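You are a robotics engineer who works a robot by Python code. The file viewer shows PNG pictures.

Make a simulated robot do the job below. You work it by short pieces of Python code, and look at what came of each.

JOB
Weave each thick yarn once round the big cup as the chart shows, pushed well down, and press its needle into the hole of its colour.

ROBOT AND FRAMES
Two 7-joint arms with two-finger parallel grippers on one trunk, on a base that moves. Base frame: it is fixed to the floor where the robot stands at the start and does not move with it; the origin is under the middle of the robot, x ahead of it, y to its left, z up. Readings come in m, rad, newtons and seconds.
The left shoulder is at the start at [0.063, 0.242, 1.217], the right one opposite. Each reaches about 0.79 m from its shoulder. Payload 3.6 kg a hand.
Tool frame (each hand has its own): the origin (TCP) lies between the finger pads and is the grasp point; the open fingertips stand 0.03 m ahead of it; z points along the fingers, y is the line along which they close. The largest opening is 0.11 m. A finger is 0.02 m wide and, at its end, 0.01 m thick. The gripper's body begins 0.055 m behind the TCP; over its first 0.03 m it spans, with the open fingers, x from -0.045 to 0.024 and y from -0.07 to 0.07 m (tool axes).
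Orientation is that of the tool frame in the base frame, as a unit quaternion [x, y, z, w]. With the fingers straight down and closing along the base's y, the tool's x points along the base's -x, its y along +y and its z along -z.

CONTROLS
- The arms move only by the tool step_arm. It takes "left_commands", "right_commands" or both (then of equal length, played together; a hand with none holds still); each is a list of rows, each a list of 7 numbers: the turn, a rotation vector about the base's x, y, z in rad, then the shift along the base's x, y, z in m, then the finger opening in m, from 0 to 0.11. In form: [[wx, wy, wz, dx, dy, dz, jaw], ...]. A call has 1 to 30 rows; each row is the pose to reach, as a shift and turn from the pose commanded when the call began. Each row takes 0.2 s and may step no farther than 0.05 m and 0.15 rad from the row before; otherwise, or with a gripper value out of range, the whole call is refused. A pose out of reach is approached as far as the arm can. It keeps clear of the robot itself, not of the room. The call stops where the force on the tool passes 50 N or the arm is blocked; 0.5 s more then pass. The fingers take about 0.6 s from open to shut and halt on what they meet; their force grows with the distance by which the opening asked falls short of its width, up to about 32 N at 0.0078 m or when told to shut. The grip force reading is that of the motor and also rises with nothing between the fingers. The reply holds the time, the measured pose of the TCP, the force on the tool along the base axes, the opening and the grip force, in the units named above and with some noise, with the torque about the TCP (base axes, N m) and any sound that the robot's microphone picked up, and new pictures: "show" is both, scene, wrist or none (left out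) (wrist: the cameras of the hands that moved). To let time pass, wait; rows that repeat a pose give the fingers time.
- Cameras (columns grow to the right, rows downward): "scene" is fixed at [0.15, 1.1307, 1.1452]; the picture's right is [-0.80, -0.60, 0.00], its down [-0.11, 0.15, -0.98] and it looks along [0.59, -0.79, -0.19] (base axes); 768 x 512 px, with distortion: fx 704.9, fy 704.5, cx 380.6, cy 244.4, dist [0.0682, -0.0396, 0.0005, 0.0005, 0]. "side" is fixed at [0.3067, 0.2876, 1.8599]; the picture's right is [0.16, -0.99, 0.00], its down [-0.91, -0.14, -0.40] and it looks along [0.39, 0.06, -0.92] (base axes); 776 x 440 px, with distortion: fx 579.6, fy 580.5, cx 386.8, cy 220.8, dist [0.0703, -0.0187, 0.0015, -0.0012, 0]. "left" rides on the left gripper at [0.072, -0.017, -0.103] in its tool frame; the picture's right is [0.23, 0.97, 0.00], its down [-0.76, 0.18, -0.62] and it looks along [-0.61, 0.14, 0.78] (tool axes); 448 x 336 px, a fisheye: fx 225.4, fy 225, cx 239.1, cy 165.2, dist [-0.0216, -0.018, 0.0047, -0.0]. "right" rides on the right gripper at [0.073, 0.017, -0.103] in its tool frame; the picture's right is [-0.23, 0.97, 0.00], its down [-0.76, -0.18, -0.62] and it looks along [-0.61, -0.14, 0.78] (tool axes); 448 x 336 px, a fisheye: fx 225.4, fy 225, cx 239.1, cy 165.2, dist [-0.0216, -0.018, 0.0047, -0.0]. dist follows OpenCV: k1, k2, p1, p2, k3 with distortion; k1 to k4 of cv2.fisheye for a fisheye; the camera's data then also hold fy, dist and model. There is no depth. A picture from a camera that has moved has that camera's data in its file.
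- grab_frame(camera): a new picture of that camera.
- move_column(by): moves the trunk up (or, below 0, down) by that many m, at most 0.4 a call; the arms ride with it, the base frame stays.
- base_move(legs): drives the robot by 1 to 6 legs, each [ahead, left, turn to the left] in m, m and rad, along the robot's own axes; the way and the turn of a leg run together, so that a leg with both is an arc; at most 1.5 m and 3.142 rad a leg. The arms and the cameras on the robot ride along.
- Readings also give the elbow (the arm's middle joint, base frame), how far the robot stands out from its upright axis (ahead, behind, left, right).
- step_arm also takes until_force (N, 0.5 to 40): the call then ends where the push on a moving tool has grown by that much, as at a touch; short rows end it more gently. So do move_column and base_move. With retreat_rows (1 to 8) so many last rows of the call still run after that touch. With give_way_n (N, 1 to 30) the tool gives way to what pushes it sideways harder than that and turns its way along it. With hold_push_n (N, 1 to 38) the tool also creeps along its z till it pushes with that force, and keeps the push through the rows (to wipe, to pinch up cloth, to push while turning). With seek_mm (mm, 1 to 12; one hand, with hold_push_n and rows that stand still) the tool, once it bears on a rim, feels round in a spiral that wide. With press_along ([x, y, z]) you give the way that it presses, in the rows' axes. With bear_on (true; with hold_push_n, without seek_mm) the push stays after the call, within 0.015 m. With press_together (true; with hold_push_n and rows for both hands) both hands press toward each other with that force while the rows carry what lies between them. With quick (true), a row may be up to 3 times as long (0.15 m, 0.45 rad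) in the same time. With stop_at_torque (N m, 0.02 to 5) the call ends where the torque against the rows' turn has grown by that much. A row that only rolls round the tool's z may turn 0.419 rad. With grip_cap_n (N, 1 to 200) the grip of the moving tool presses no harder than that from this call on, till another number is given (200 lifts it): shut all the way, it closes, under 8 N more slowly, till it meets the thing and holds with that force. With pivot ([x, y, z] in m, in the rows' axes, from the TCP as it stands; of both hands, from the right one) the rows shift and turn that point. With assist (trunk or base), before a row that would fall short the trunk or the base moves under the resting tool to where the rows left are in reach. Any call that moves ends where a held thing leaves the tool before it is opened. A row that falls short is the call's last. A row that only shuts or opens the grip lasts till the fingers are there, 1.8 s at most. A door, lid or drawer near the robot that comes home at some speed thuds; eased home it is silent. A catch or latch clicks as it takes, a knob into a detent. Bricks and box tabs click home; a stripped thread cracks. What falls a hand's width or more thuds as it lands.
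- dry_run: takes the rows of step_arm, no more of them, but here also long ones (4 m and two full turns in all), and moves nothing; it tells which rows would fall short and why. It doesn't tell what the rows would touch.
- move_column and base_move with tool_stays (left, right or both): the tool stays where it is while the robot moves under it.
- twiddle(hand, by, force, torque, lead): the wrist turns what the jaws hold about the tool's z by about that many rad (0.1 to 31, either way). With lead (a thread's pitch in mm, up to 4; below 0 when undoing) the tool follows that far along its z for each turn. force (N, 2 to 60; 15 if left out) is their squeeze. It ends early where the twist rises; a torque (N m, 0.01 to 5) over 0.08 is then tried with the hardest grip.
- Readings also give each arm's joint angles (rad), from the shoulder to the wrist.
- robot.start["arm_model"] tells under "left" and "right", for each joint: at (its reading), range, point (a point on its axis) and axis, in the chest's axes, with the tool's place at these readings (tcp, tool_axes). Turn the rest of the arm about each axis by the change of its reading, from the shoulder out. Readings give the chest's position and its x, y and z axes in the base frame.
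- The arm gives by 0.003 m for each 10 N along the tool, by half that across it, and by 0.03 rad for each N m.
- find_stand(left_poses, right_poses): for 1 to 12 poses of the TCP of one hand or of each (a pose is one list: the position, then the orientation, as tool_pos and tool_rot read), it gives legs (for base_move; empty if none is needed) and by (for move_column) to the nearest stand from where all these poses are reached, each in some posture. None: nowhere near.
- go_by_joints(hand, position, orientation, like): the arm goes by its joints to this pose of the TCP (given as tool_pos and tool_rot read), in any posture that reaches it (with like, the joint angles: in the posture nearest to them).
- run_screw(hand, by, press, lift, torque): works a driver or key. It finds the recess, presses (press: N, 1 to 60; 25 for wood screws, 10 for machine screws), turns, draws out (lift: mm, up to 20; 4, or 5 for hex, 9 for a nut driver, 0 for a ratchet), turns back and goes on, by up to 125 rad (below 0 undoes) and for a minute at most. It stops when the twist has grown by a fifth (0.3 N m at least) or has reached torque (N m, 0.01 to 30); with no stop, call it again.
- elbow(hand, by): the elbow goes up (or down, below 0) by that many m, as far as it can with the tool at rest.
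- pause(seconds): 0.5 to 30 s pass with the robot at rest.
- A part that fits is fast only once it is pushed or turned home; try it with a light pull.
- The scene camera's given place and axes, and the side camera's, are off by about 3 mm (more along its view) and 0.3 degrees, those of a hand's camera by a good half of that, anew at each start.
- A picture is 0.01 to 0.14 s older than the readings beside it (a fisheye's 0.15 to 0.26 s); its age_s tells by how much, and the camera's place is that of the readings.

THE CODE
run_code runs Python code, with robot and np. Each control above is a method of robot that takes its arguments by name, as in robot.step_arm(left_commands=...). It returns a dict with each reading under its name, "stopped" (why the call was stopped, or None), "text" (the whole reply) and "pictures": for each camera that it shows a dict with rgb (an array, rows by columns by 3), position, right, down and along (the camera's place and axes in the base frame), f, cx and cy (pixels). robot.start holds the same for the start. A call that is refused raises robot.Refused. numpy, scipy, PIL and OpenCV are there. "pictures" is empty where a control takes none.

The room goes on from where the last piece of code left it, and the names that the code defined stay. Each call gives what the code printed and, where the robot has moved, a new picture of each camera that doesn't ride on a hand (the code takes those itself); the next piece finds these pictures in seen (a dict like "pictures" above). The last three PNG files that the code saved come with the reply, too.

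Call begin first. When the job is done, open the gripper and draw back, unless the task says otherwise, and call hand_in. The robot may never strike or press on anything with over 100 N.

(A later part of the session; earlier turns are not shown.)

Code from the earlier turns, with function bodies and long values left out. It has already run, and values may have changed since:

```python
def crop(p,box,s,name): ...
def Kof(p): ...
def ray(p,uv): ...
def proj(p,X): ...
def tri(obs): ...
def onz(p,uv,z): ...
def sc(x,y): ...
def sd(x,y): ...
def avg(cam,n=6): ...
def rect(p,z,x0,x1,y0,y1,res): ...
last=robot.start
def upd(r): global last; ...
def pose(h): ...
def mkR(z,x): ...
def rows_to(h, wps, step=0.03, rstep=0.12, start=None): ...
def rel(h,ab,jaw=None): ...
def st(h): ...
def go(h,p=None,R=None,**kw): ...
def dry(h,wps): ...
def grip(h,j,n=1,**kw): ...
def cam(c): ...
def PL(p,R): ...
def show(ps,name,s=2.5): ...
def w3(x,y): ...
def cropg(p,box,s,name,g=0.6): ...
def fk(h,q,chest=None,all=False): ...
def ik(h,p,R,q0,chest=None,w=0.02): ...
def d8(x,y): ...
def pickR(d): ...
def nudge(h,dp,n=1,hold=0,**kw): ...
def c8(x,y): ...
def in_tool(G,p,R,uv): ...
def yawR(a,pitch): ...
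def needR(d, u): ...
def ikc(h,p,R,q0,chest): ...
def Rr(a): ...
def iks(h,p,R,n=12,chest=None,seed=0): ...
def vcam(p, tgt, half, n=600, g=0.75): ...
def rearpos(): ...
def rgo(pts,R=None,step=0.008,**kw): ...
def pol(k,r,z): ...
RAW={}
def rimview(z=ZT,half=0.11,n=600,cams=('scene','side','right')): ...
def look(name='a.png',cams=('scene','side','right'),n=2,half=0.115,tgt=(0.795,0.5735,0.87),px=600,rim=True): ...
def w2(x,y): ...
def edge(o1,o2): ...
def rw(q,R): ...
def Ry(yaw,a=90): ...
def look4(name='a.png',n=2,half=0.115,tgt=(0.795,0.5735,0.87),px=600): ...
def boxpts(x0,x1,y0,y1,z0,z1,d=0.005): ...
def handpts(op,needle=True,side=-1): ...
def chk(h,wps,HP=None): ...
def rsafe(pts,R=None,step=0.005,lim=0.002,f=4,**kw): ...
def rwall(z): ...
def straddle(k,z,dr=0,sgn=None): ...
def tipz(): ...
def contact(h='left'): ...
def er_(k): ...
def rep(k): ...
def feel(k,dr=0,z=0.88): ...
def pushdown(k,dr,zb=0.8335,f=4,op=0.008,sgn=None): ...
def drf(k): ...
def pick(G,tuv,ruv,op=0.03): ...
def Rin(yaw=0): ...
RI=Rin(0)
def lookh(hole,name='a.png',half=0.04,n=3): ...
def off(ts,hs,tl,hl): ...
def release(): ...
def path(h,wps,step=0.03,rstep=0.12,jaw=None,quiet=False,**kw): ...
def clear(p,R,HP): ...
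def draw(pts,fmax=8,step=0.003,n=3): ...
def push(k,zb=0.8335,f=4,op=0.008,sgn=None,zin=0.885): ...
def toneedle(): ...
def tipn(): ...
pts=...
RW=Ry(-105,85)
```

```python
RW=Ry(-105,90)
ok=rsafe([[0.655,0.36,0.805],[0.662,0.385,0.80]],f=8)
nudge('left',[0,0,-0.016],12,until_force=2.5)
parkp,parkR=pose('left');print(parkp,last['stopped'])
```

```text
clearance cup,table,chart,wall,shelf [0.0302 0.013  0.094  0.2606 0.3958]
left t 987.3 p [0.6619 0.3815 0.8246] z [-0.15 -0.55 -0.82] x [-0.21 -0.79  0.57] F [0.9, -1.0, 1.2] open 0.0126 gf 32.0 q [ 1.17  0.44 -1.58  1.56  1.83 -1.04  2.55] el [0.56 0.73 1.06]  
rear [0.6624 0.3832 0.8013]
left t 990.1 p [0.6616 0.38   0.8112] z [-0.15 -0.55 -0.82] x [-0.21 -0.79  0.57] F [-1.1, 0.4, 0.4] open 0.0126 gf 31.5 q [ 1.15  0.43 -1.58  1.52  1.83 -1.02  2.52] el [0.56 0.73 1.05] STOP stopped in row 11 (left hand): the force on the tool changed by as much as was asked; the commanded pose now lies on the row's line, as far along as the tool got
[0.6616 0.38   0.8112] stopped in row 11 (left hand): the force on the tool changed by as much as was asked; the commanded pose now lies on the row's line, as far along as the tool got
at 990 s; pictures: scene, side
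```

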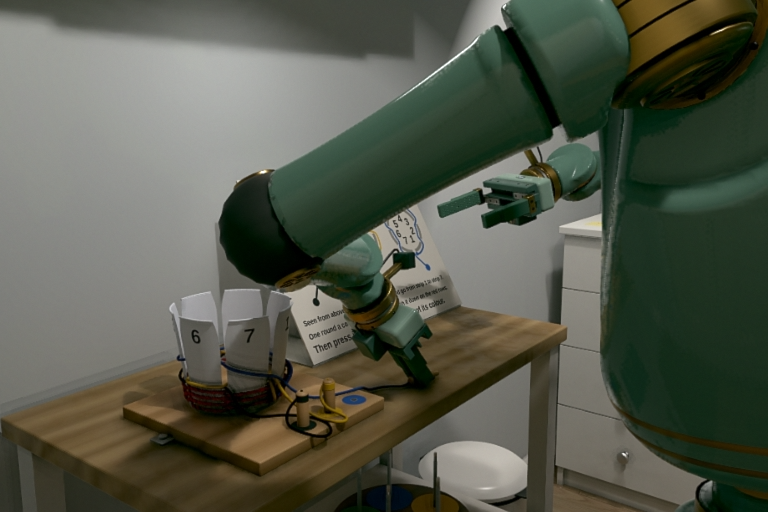

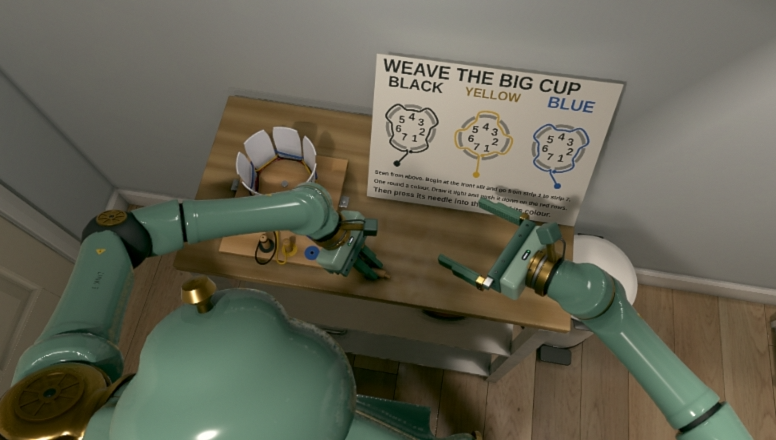

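```python
grip('left',0.022,2)
nudge('left',[0,0,0.06],5)
W=[([0.67,0.44,0.99],mkR([0,0,-1],[-1,-0.6,0])),([0.72,0.52,1.02],mkR([0,0,-1],[-1,-0.3,0]))]
chk('left',W,handpts(0.022,False));dry('left',W)
path('left',W,step=0.02,rstep=0.1)
r=upd(robot.move_column(by=-0.07,tool_stays='both'));print(r['stopped'],r['chest position'])
look('a.png',rim=False,half=0.13,tgt=(0.77,0.55,0.85))
```

```text
left t 990.9 p [0.6605 0.3806 0.8096] z [-0.14 -0.55 -0.82] x [-0.21 -0.79  0.57] F [-0.1, 0.1, 0.0] open 0.0217 gf 0.1 q [ 1.15  0.43 -1.58  1.52  1.82 -1.02  2.52] el [0.56 0.73 1.05]  
left t 992.2 p [0.6611 0.381  0.8712] z [-0.14 -0.55 -0.82] x [-0.21 -0.79  0.57] F [0.1, 0.1, -0.8] open 0.0217 gf 0.0 q [ 1.26  0.48 -1.57  1.67  1.87 -1.09  2.66] el [0.57 0.74 1.08]  
clearance cup,table,chart,wall,shelf [0.0613 0.0649 0.1196 0.2288 0.19  ]
4 every row is in reach
left t 995.7 p [0.7187 0.5205 1.0193] z [-0.  0. -1.] x [-0.96 -0.29  0.  ] F [0.5, 0.0, 0.3] open 0.0217 gf 0.0 q [ 1.75  0.59 -1.64  1.76  2.2  -1.85  2.06] el [0.58 0.78 1.22]  
None [0.3068, 0.3857, 1.1396]
at 997 s; pictures: scene, side, a.png
```

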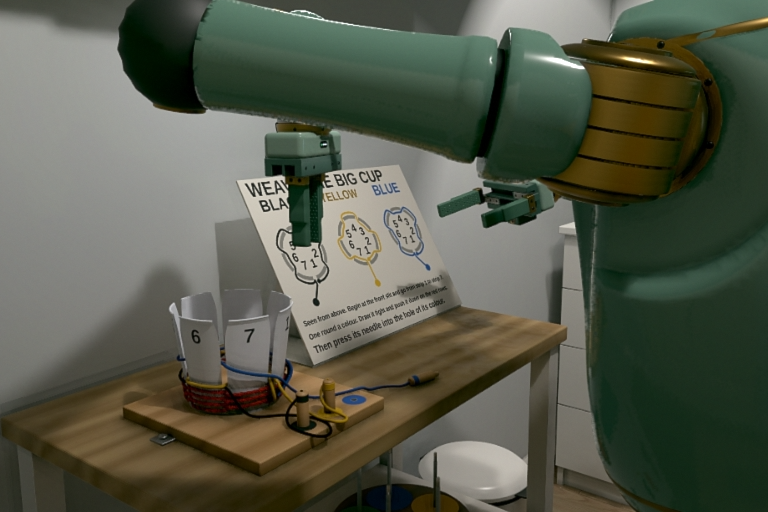

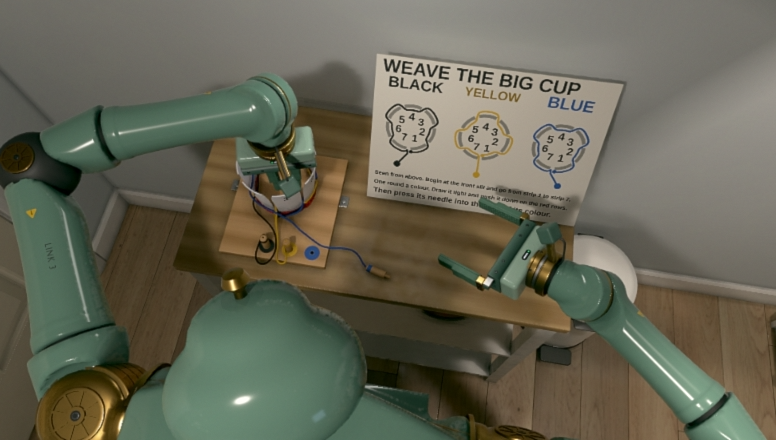

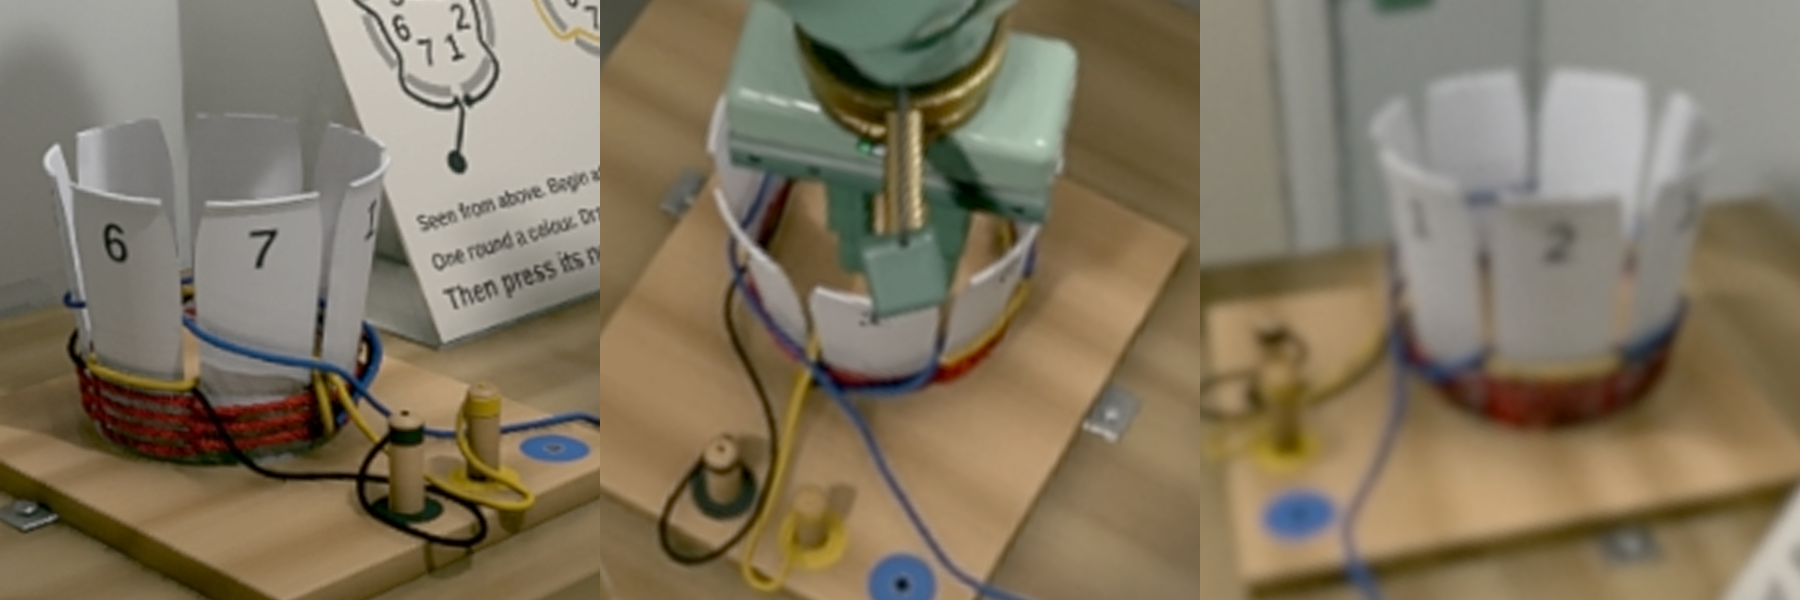

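```python
for k in (1,2,3):
    if not push(k,zb=0.8345): print('stop',k);break
look('a.png',rim=False,half=0.12,tgt=(0.79,0.565,0.85))
```

```text
left t 1008.4 p [0.7584 0.5224 0.8674] z [ 0.1   0.11 -0.99] x [-0.78  0.62 -0.01] F [-1.0, 0.0, 3.0] open 0.0076 gf 0.1 q [ 1.46  0.52 -1.43  1.7   1.86 -2.04  1.17] el [0.6  0.75 1.05] STOP stopped in row 21 (left hand): the force on the tool changed by as much as was asked; the commanded pose now lies on the row's line, as far along as the tool got
PUSH slit 1 tip z 0.8377 dr -0.0006 op 0.0076 F [-1.0, 0.0, 3.0] M [0.02, 0.04, 0.03]
left t 1022.9 p [0.8135 0.5084 0.8666] z [-0.03  0.14 -0.99] x [-0.97 -0.22  0.  ] F [-0.3, -1.8, -0.4] open 0.009 gf 0.6 q [ 1.64  0.32 -1.63  1.26  2.05 -1.92  1.81] el [0.63 0.7  1.1 ] STOP stopped in row 20 (left hand): the force on the tool changed by as much as was asked; the commanded pose now lies on the row's line, as far along as the tool got
left t 1024.1 p [0.814  0.5091 0.8662] z [-0.03  0.14 -0.99] x [-0.97 -0.22 -0.  ] F [0.1, -2.6, 1.4] open 0.009 gf 0.6 q [ 1.64  0.33 -1.62  1.27  2.04 -1.92  1.8 ] el [0.63 0.7  1.1 ] STOP stopped in row 2 (left hand): the force on the tool changed by as much as was asked; the commanded pose now lies on the row's line, as far along as the tool got
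left t 1025.3 p [0.814  0.5088 0.8659] z [-0.03  0.14 -0.99] x [-0.97 -0.22  0.  ] F [0.5, -2.8, -1.2] open 0.0061 gf 13.7 q [ 1.64  0.33 -1.62  1.26  2.05 -1.92  1.8 ] el [0.63 0.7  1.1 ] STOP stopped in row 2 (left hand): the force on the tool changed by as much as was asked; the commanded pose now lies on the row's line, as far along as the tool got
PUSH slit 2 tip z 0.8362 dr 0.0017 op 0.0061 F [0.5, -2.8, -1.2] M [-0.26, -0.16, -0.06]
left t 1040.5 p [0.8557 0.5476 0.8684] z [-0.13  0.06 -0.99] x [-0.43 -0.9   0.  ] F [-0.8, 0.5, 2.7] open 0.0077 gf 0.0 q [ 1.71  0.26 -1.77  0.89  2.27 -1.83  2.33] el [0.64 0.68 1.11] STOP stopped in row 21 (left hand): the force on the tool changed by as much as was asked; the commanded pose now lies on the row's line, as far along as the tool got
PUSH slit 3 tip z 0.8387 dr -0.0013 op 0.0077 F [-0.8, 0.5, 2.7] M [-0.03, 0.0, 0.04]
at 1045 s; pictures: scene, side, a.png
```

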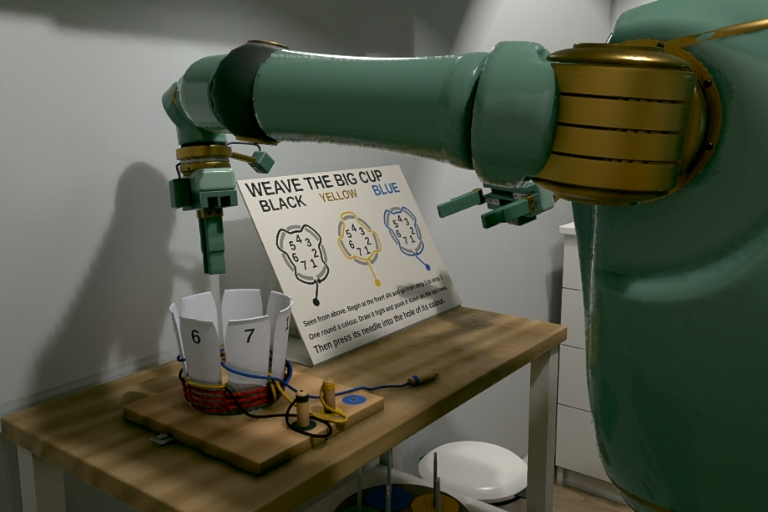

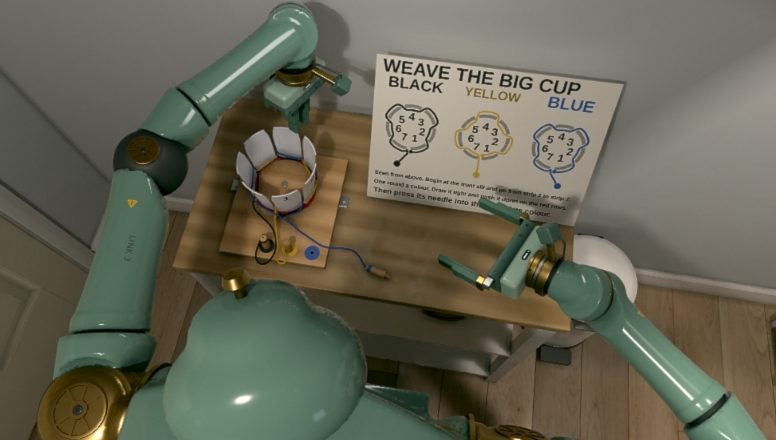

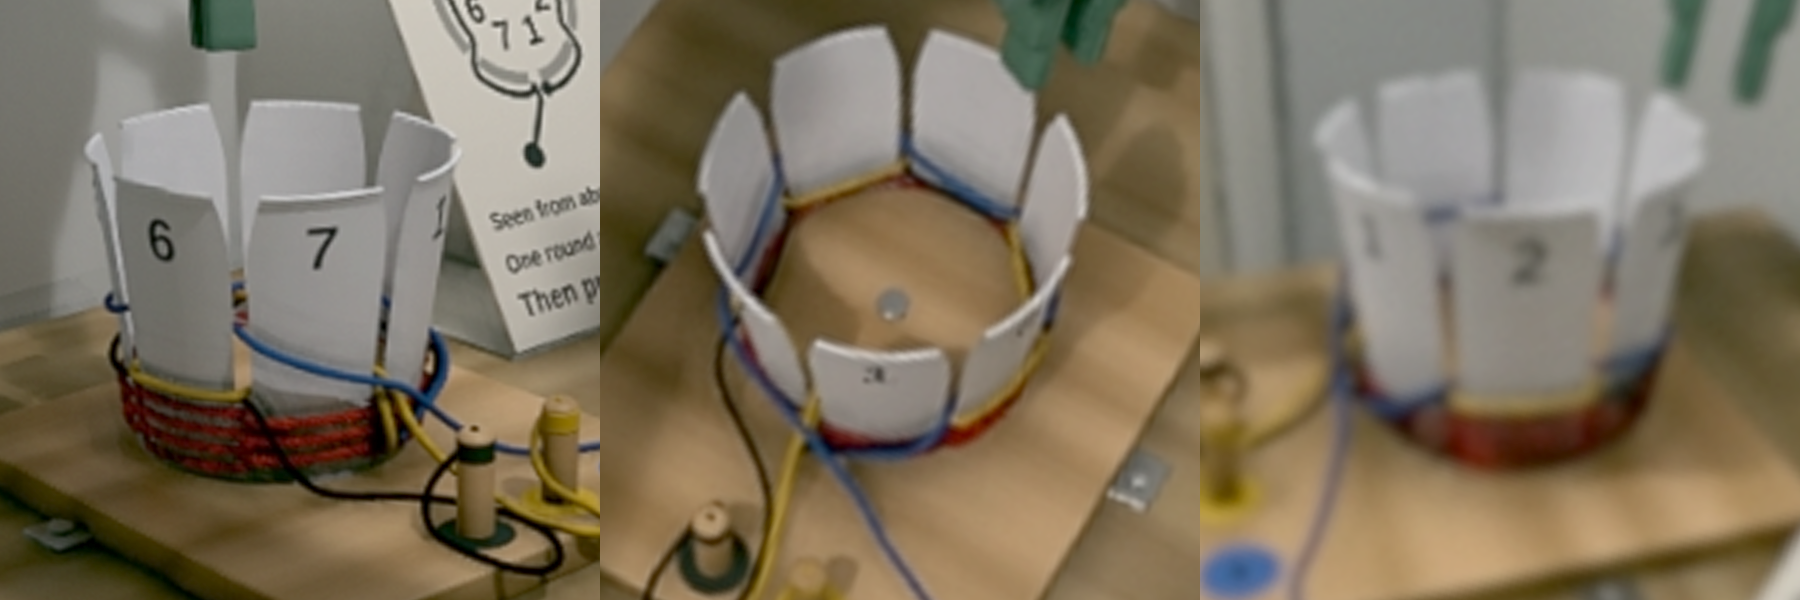

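```python
for k in (4,5,6):
    if not push(k,zb=0.8345): print('stop',k);break
path('left',[([0.73,0.60,1.0],None)],quiet=True)
go('right',[0.71,0.33,0.97],mkR([0.42,0.85,-0.3],[0,0,1]))
look('a.png',rim=False,half=0.105,tgt=(0.795,0.57,0.85),n=3)
```

```text
left t 1058.1 p [0.8551 0.5992 0.8689] z [-0.13 -0.07 -0.99] x [-0.44  0.9  -0.  ] F [0.4, 0.6, 1.6] open 0.0074 gf 0.0 q [ 1.45  0.41 -1.17  0.97  2.02 -2.11  0.11] el [0.62 0.72 1.05] STOP stopped in row 20 (left hand): the force on the tool changed by as much as was asked; the commanded pose now lies on the row's line, as far along as the tool got
PUSH slit 4 tip z 0.8392 dr -0.001 op 0.0074 F [0.4, 0.6, 1.6] M [0.02, 0.01, 0.0]
left t 1071.1 p [0.8146 0.6371 0.8869] z [-0.03 -0.14 -0.99] x [-0.98  0.22 -0.  ] F [0.0, -0.5, -0.5] open 0.0083 gf 0.1 q [ 1.48  0.73 -1.31  1.4   2.08 -1.87  1.01] el [0.57 0.81 1.07] STOP stopped in row 14 (left hand): the force on the tool changed by as much as was asked; the commanded pose now lies on the row's line, as far along as the tool got
left t 1073.8 p [0.8129 0.6353 0.8668] z [-0.03 -0.14 -0.99] x [-0.98  0.22 -0.  ] F [0.8, 0.3, 2.5] open 0.0083 gf 0.2 q [ 1.44  0.72 -1.31  1.39  2.04 -1.83  0.99] el [0.57 0.81 1.06] STOP stopped in row 10 (left hand): the force on the tool changed by as much as was asked; the commanded pose now lies on the row's line, as far along as the tool got
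PUSH slit 5 tip z 0.8371 dr 0.0007 op 0.0083 F [0.8, 0.3, 2.5] M [-0.01, 0.01, -0.01]
left t 1087.6 p [0.7574 0.6253 0.8775] z [ 0.09 -0.12 -0.99] x [-0.78 -0.62  0.  ] F [-1.1, -0.5, 0.1] open 0.0072 gf 0.0 q [ 1.55  0.91 -1.5   1.8   1.9  -1.61  2.05] el [0.54 0.86 1.09] STOP stopped in row 17 (left hand): the force on the tool changed by as much as was asked; the commanded pose now lies on the row's line, as far along as the tool got
left t 1088.6 p [0.7595 0.6243 0.8762] z [ 0.09 -0.12 -0.99] x [-0.78 -0.62  0.  ] F [-2.4, 0.7, -1.8] open 0.0073 gf 0.0 q [ 1.55  0.9  -1.5   1.8   1.9  -1.61  2.05] el [0.54 0.86 1.09] STOP stopped in row 2 (left hand): the force on the tool changed by as much as was asked; the commanded pose now lies on the row's line, as far along as the tool got
PUSH slit 6 tip z 0.8374 dr -0.0005 op 0.0069 F [-0.3, -0.3, 2.8] M [0.02, 0.02, 0.01]
right t 1096.4 p [0.7123 0.3283 0.9691] z [ 0.42  0.86 -0.3 ] x [0.13 0.27 0.95] F [0.2, 0.0, 0.7] open 0.1099 gf 0.0 q [ 0.87  0.84 -0.92  2.2  -2.21  0.63 -0.19] el [ 0.48 -0.08  0.97]
at 1096 s; pictures: scene, side, a.png
```

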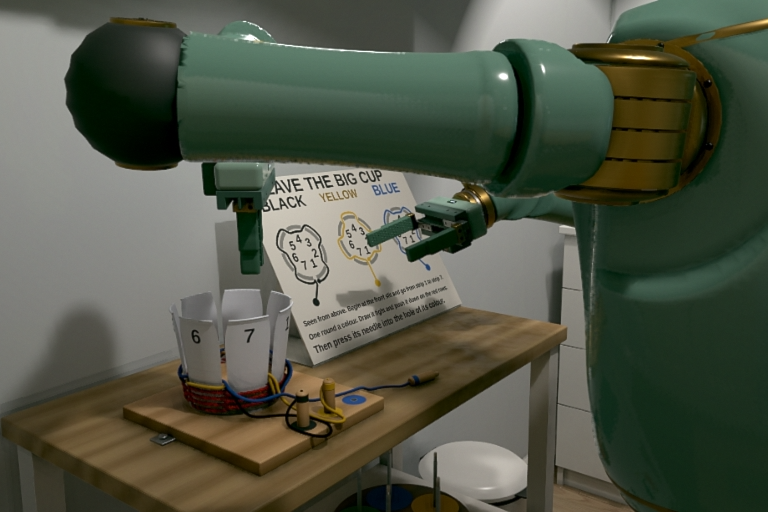

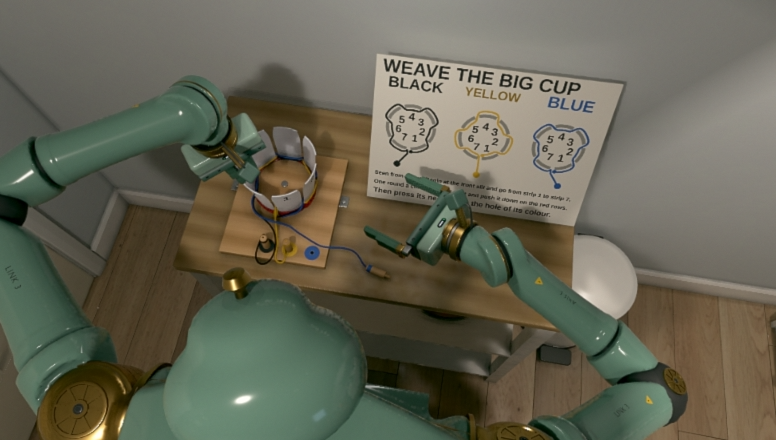

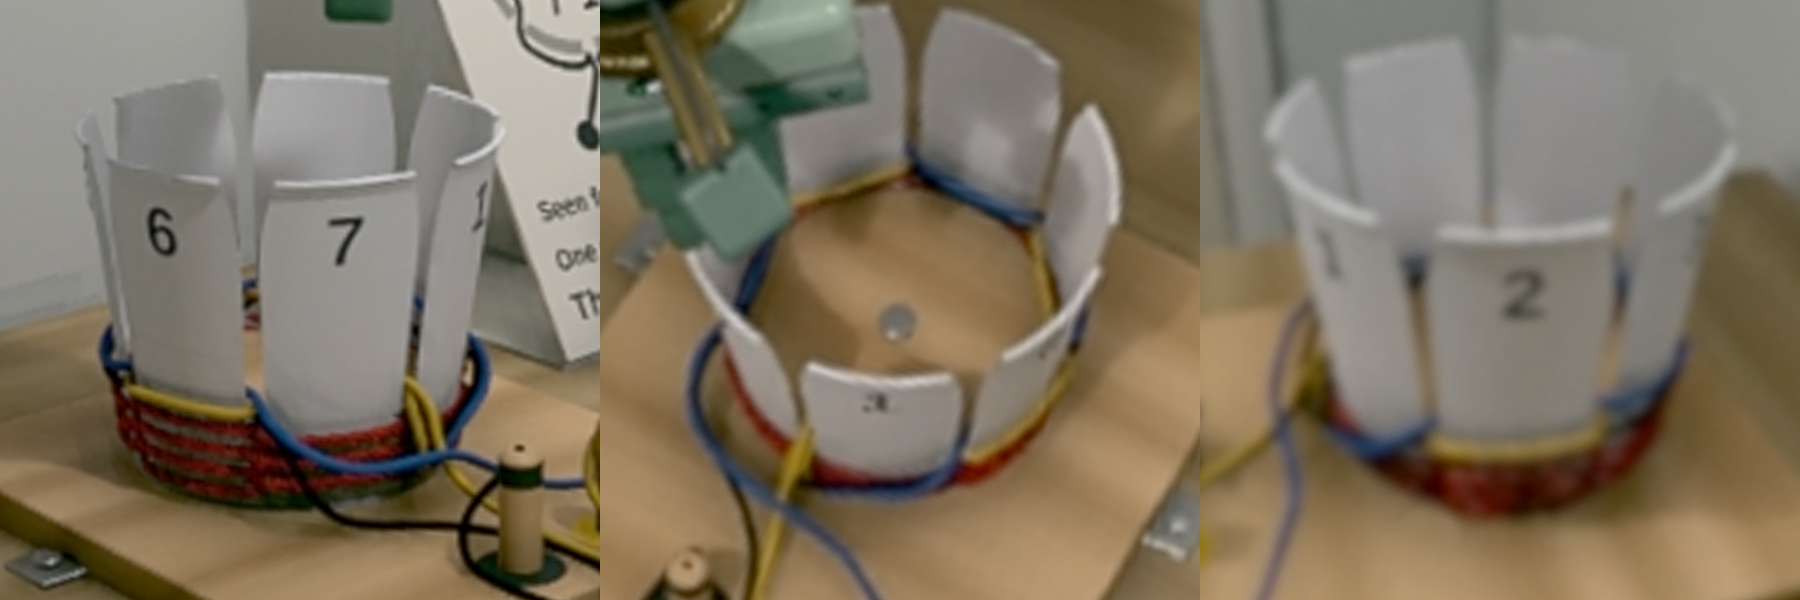

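```python
go('right',[0.69,0.28,0.99])
_drf=drf
drf=lambda k:_drf(k)-0.0008
push(2,zb=0.8345,op=0.007)
drf=_drf
path('left',[([0.80,0.52,1.0],None)],quiet=True)
go('right',[0.71,0.33,0.97],mkR([0.42,0.85,-0.3],[0,0,1]))
look4('a.png',half=0.105,tgt=(0.795,0.57,0.85),n=3)
show([RAW['left']],'b.png',3)
```

```text
right t 1097.3 p [0.6879 0.2815 0.9902] z [ 0.42  0.86 -0.3 ] x [0.13 0.27 0.95] F [0.0, 0.1, 0.1] open 0.1099 gf 0.0 q [ 0.83  1.05 -0.84  2.32 -2.    0.56 -0.25] el [ 0.44 -0.12  1.01]  
left t 1108.2 p [0.8138 0.5091 0.867 ] z [-0.04  0.14 -0.99] x [-0.97 -0.22  0.  ] F [-1.1, -0.1, 2.8] open 0.0066 gf 0.3 q [ 1.61  0.33 -1.58  1.27  2.04 -1.96  1.82] el [0.63 0.7  1.08] STOP stopped in row 21 (left hand): the force on the tool changed by as much as was asked; the commanded pose now lies on the row's line, as far along as the tool got
PUSH slit 2 tip z 0.8373 dr 0.002 op 0.0066 F [-1.1, -0.1, 2.8] M [-0.02, 0.03, 0.01]
right t 1113.7 p [0.7101 0.3312 0.9691] z [ 0.42  0.86 -0.3 ] x [0.13 0.27 0.95] F [-0.5, -0.6, 0.1] open 0.1099 gf 0.0 q [ 0.86  0.83 -0.91  2.21 -2.24  0.65 -0.18] el [ 0.48 -0.07  0.97]
at 1114 s; pictures: scene, side, a.png, b.png
```

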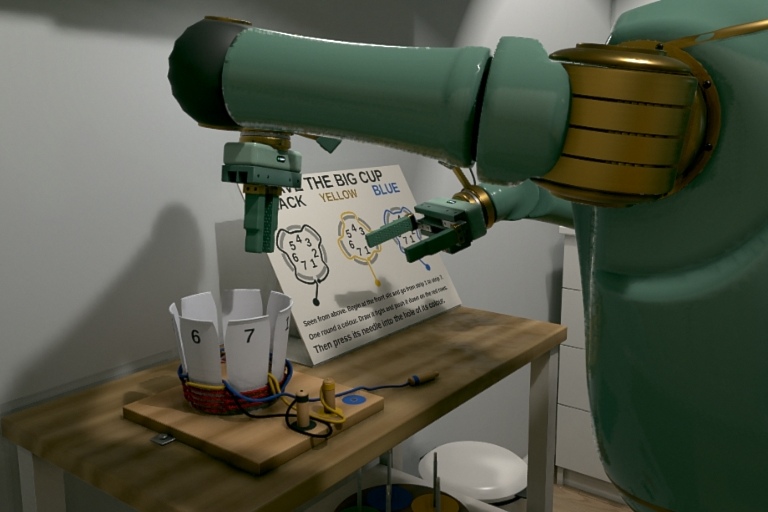

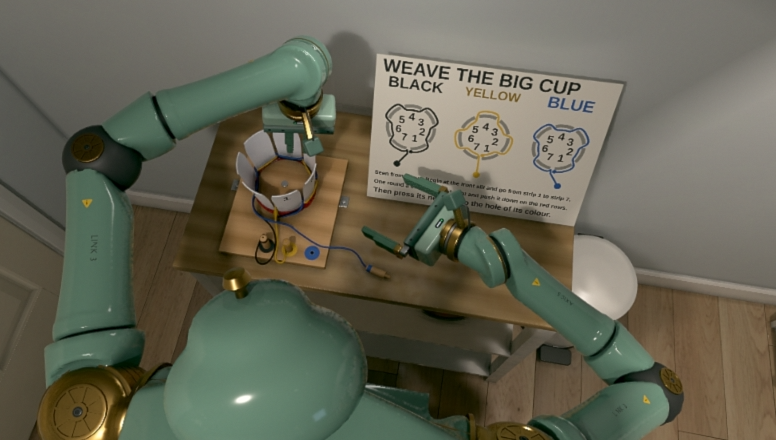

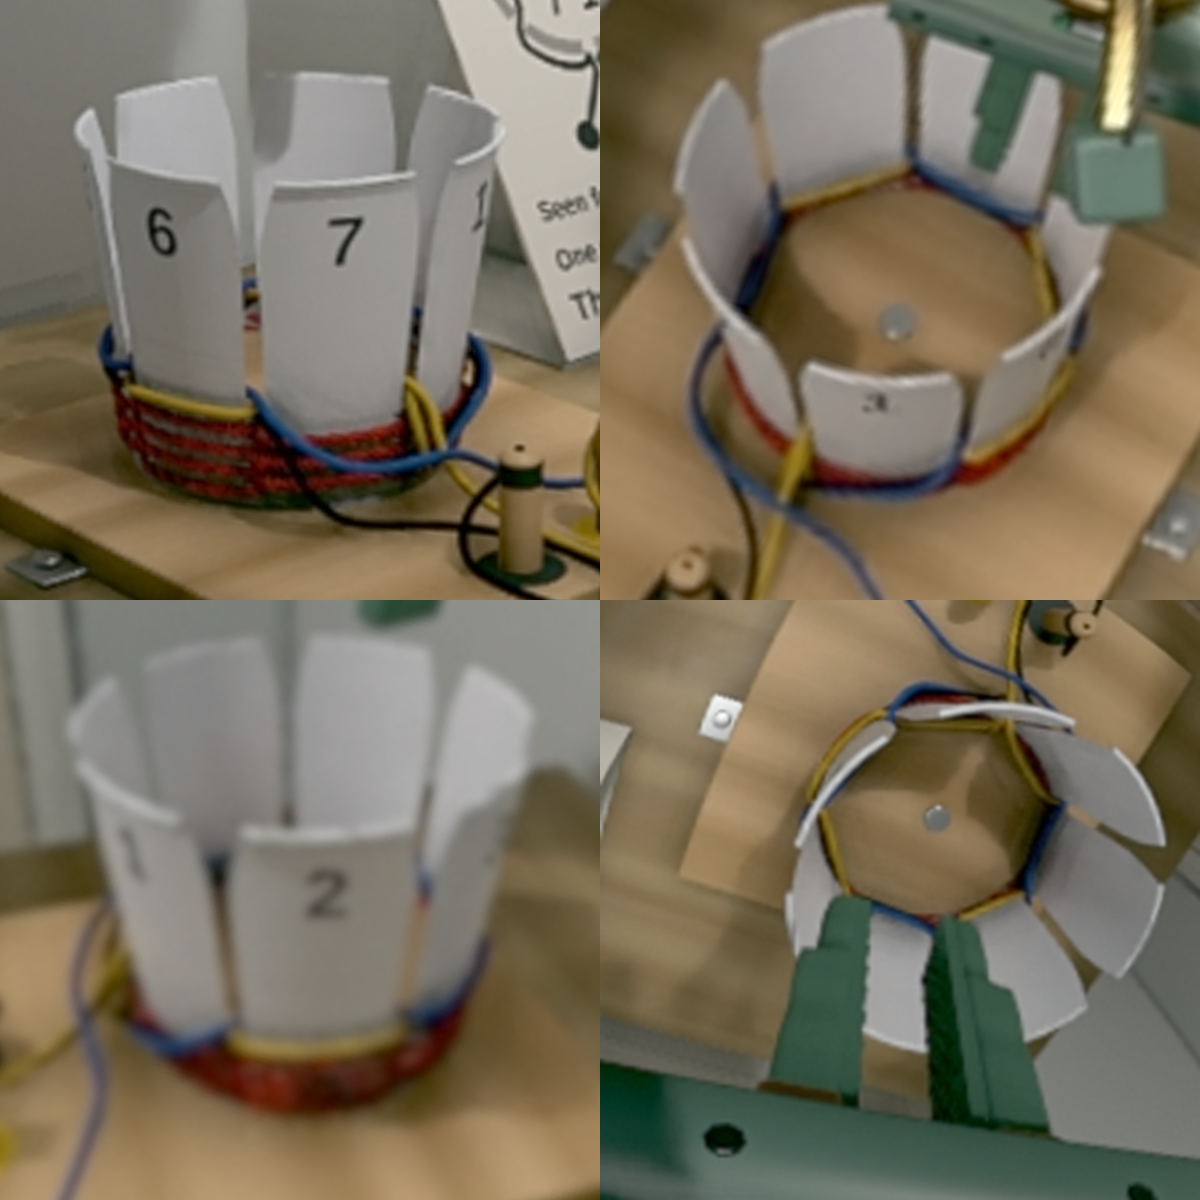

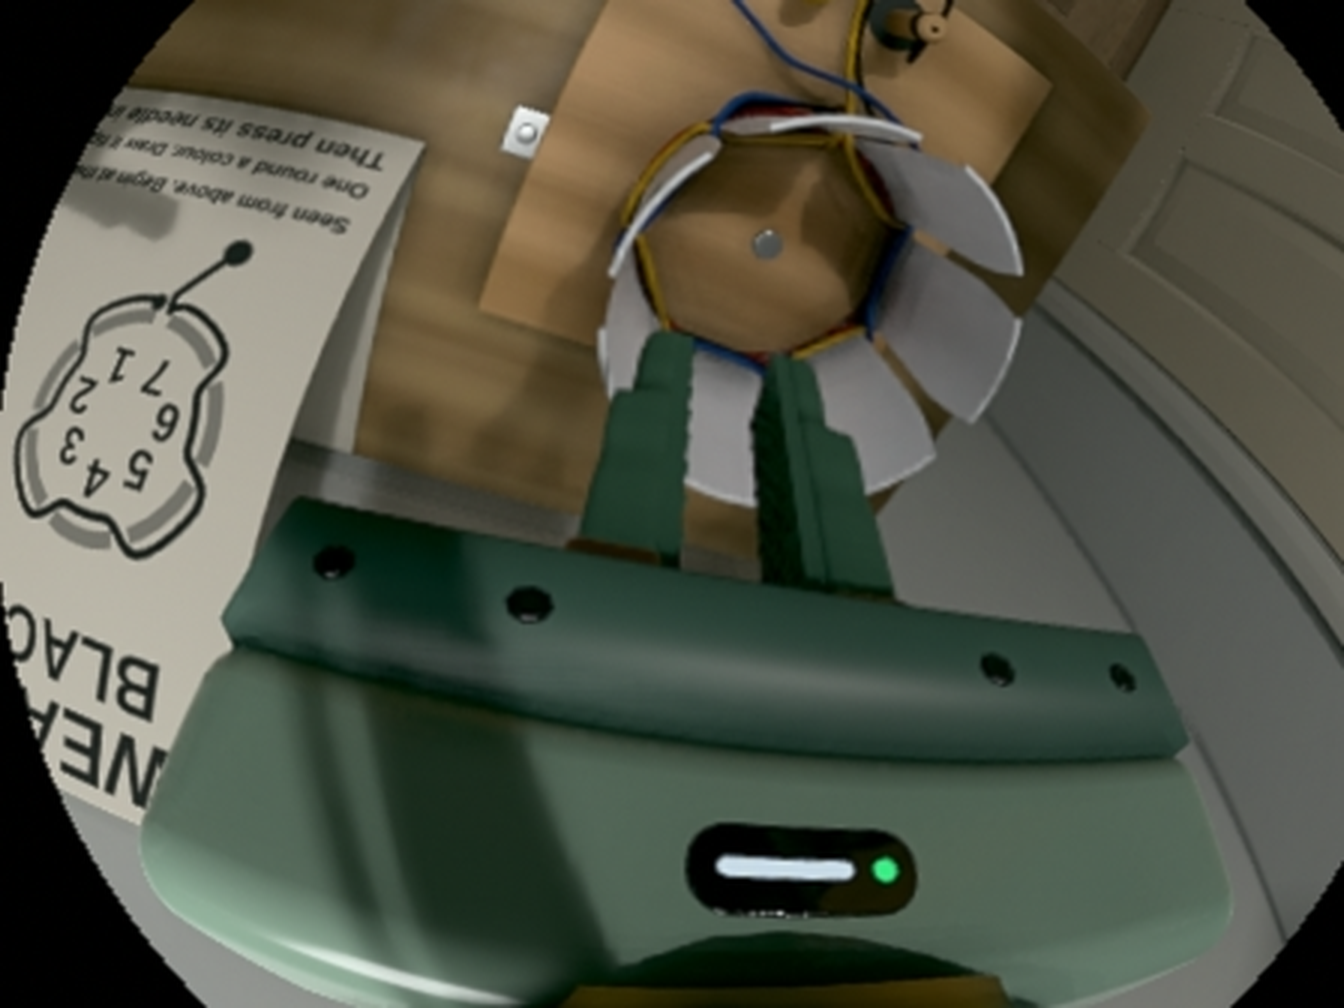

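```python
N3=toneedle()
```

```text
right t 1116.4 p [0.6694 0.1991 1.001 ] z [ 0.42  0.85 -0.3 ] x [0.13 0.27 0.95] F [-0.4, -0.4, -0.2] open 0.1099 gf 0.0 q [ 0.6   1.38 -0.63  2.32 -1.19  0.44 -0.92] el [ 0.38 -0.16  1.08]  
None [0.2855, 0.3858, 1.2075]
clearance cup,table,chart,wall,shelf [0.0467 0.0408 0.1071 0.2239 0.2078]
5 every row is in reach
left t 1122.2 p [0.6606 0.3794 0.8524] z [-0.15 -0.55 -0.82] x [-0.22 -0.79  0.57] F [0.5, 0.2, 0.1] open 0.0363 gf 0.0 q [ 1.19  0.46 -1.52  1.63  1.83 -1.12  2.64] el [0.56 0.74 1.06]
at 1122 s; pictures: scene, side, a.png
```

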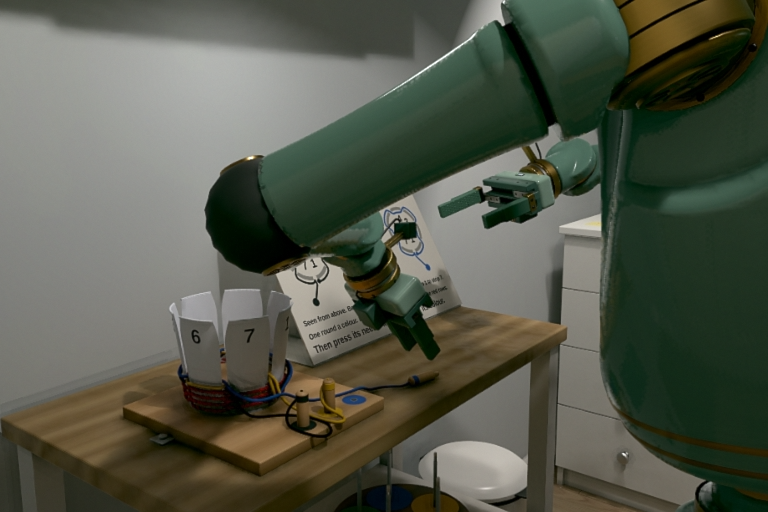

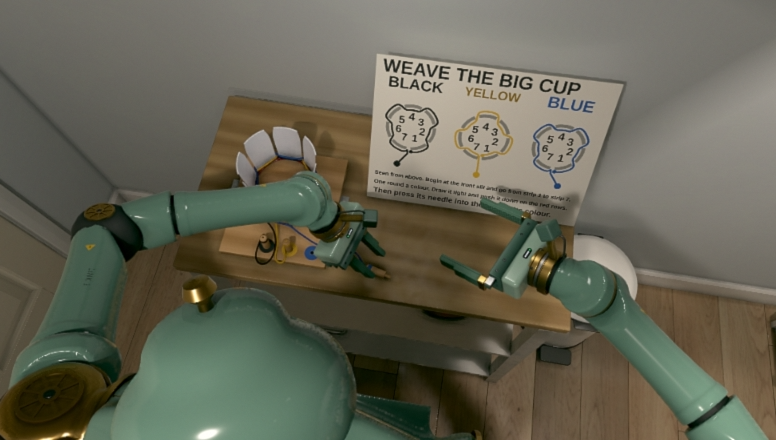

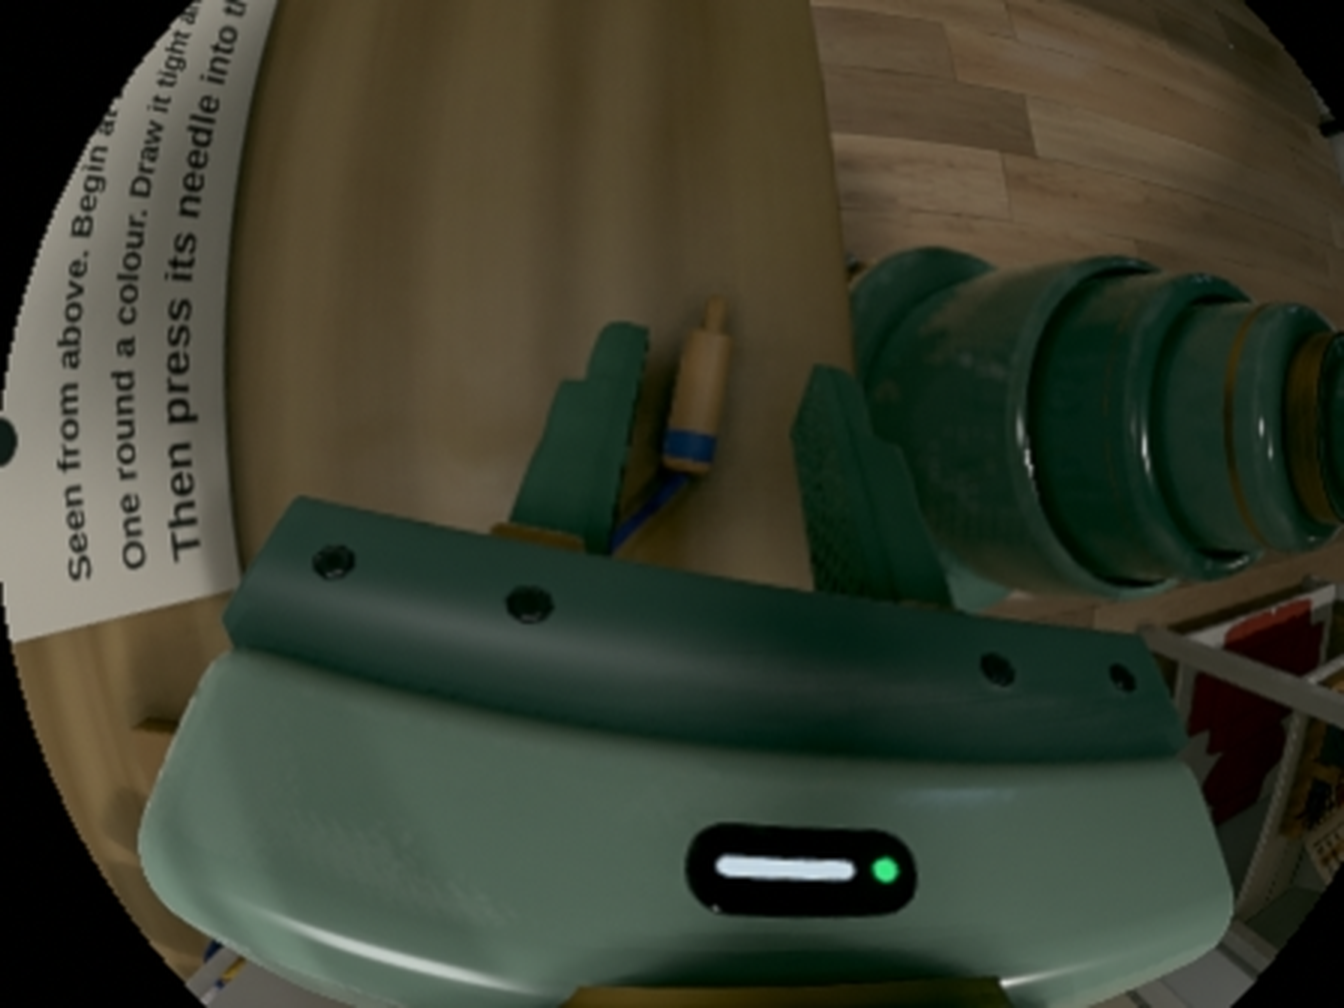

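```python
ok=pick(N3,w3(718,298),w3(686,473));print(ok,rearpos())
if ok:
    RW=Ry(-98,90)
    rsafe([[0.69,0.38,0.815]])
    draw([[0.70,0.335,0.818],[0.698,0.31,0.818]],fmax=7,step=0.003,n=2)
look('a.png',rim=False,half=0.115,tgt=(0.785,0.565,0.85),n=3)
```

```text
tip [0.6503 0.3334 0.7875] rear [0.6632 0.383  0.7875] 0.051297139764122895
yaw -104.57488050284547
left t 1126.5 p [0.6643 0.3805 0.8104] z [-0.15 -0.56 -0.82] x [-0.2  -0.79  0.57] F [-1.3, -0.2, 2.3] open 0.0301 gf 0.1 q [ 1.11  0.42 -1.52  1.51  1.8  -1.07  2.54] el [0.55 0.73 1.04] STOP stopped in row 11 (left hand): the force on the tool changed by as much as was asked; the commanded pose now lies on the row's line, as far along as the tool got
left t 1127.3 p [0.6645 0.3803 0.8108] z [-0.15 -0.56 -0.82] x [-0.2  -0.79  0.57] F [0.1, -0.7, 0.1] open 0.0303 gf 0.0 q [ 1.11  0.42 -1.52  1.52  1.8  -1.07  2.55] el [0.55 0.73 1.04]  
left t 1128.3 p [0.6647 0.3805 0.8112] z [-0.14 -0.56 -0.82] x [-0.2  -0.79  0.57] F [-0.2, -0.6, -0.2] open 0.0129 gf 32.3 q [ 1.11  0.42 -1.52  1.52  1.8  -1.07  2.55] el [0.55 0.73 1.04]  
left t 1129.3 p [0.6647 0.3794 0.8294] z [-0.14 -0.56 -0.82] x [-0.2  -0.79  0.57] F [0.4, 1.1, 0.3] open 0.0129 gf 32.2 q [ 1.15  0.44 -1.52  1.56  1.82 -1.09  2.6 ] el [0.56 0.73 1.05]  
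True [0.665  0.3812 0.8061]
clearance cup,table,chart,wall,shelf [0.028  0.0205 0.0841 0.241  0.3893]
left t 1131.0 p [0.6921 0.3793 0.8387] z [-0.08 -0.57 -0.82] x [-0.11 -0.81  0.57] F [0.5, 1.0, 1.3] open 0.0129 gf 32.4 q [ 1.17  0.43 -1.5   1.53  1.79 -1.06  2.67] el [0.56 0.73 1.06]  
rear [0.6924 0.3811 0.8154]
clearance cup,table,chart,wall,shelf [0.0297 0.0286 0.0734 0.231  0.3863]
halt [1.0, 0.9, 0.8, 0.8, 0.4, 0.5, 0.7, 1.3, 0.9, 2.1, 4.0, 5.8, 7.7]
left t 1141.9 p [0.6975 0.3082 0.8407] z [-0.08 -0.57 -0.82] x [-0.11 -0.81  0.57] F [1.0, 7.6, 0.6] open 0.0129 gf 31.8 q [ 1.19  0.22 -1.51  1.35  1.77 -1.07  2.72] el [0.58 0.67 1.06]  
[0.6977 0.3101 0.8174]
at 1142 s; pictures: scene, side, a.png
```

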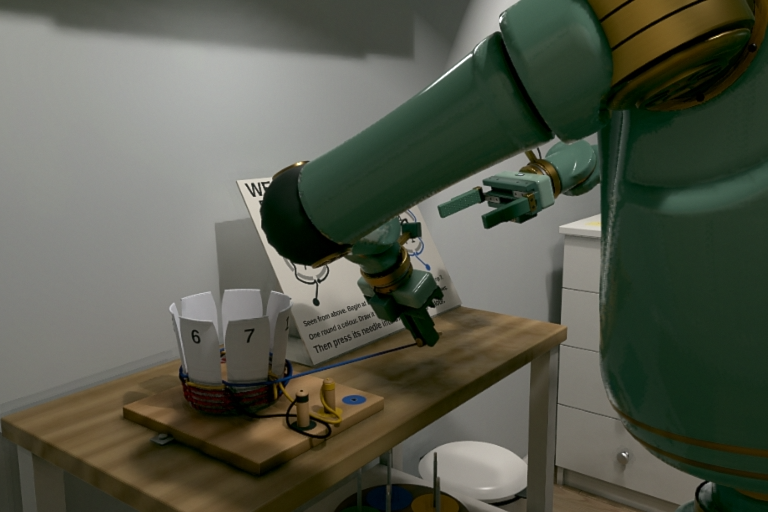

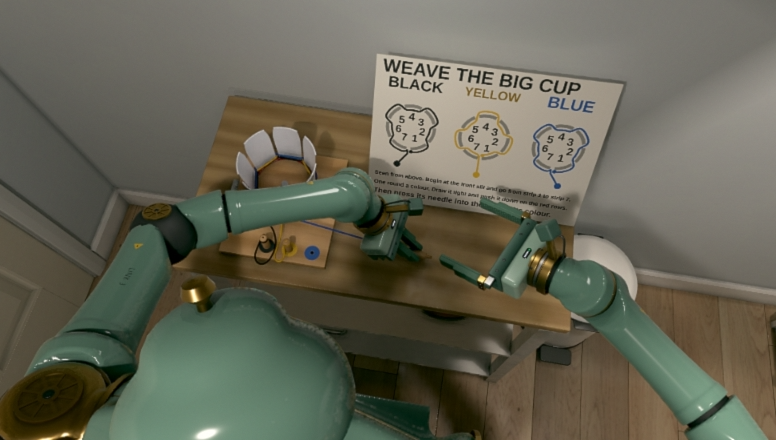

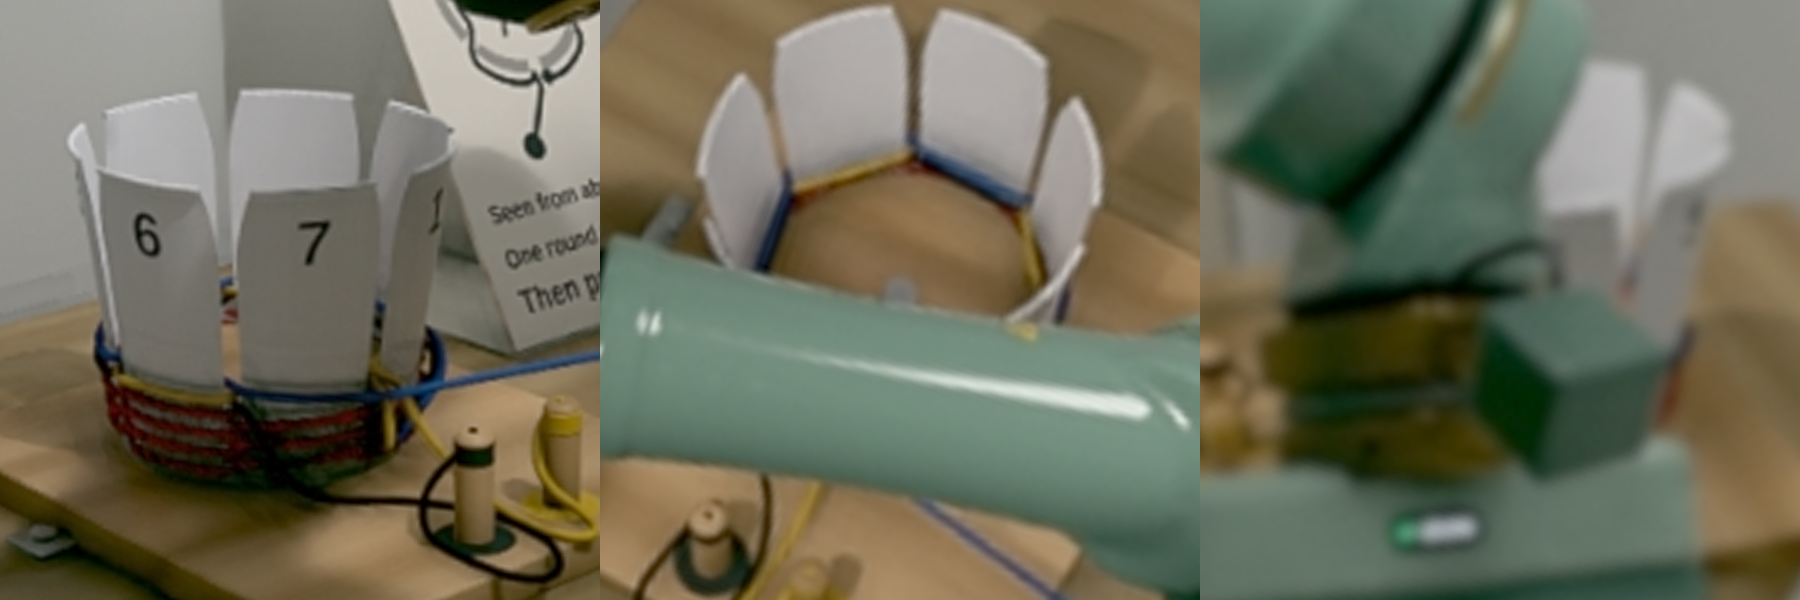

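```python
RW=Ry(-105,90)
rsafe([([0.699,0.332,0.815],Ry(-98,90)),[0.69,0.345,0.815],[0.665,0.365,0.835],[0.65,0.38,0.86]],f=12,step=0.004)
x,y,hd=last['robot x, y, heading']
r=upd(robot.base_move(legs=[[0.14-x,0.33-y,-hd]],tool_stays='left'));print(r['stopped'],r['robot x, y, heading']);st('left');st('right')
W=[rw([0.64,0.40,0.88],needR([-0.2,-0.85,-0.5],[0.5,0,-0.6])), rw([0.63,0.42,0.89],needR([-0.1,-0.4,-0.9],[1,-0.2,0])), rw([0.625,0.44,0.885],RI)]
chk('left',W);dry('left',W)
look('a.png',rim=False,half=0.17,tgt=(0.74,0.52,0.83))
```

```text
clearance cup,table,chart,wall,shelf [0.0566 0.028  0.0728 0.232  0.3443]
left t 1148.6 p [0.6487 0.3753 0.8813] z [-0.15 -0.56 -0.81] x [-0.21 -0.79  0.58] F [-0.7, 0.2, -0.4] open 0.0129 gf 31.9 q [ 1.23  0.49 -1.51  1.74  1.83 -1.14  2.74] el [0.56 0.75 1.07]  
rear [0.6491 0.3768 0.858 ]
None [0.1386, 0.3353, -0.005]
left t 1151.6 p [0.6488 0.3773 0.8817] z [-0.15 -0.56 -0.81] x [-0.22 -0.78  0.58] F [-0.3, 0.5, -0.6] open 0.0129 gf 32.0 q [ 1.26  0.44 -1.41  1.32  2.12 -1.32  2.38] el [0.47 0.69 1.08]  
right t 1151.6 p [0.5676 0.1465 1.0013] z [ 0.42  0.85 -0.3 ] x [0.13 0.27 0.95] F [0.1, 0.0, 0.5] open 0.1099 gf 0.1 q [ 0.49  1.23 -0.72  2.14 -1.15  0.45 -1.17] el [ 0.26 -0.19  1.1 ]  
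clearance cup,table,chart,wall,shelf [0.0734 0.053  0.1363 0.2758 0.3182]
8 every row is in reach
at 1152 s; pictures: scene, side, a.png
```

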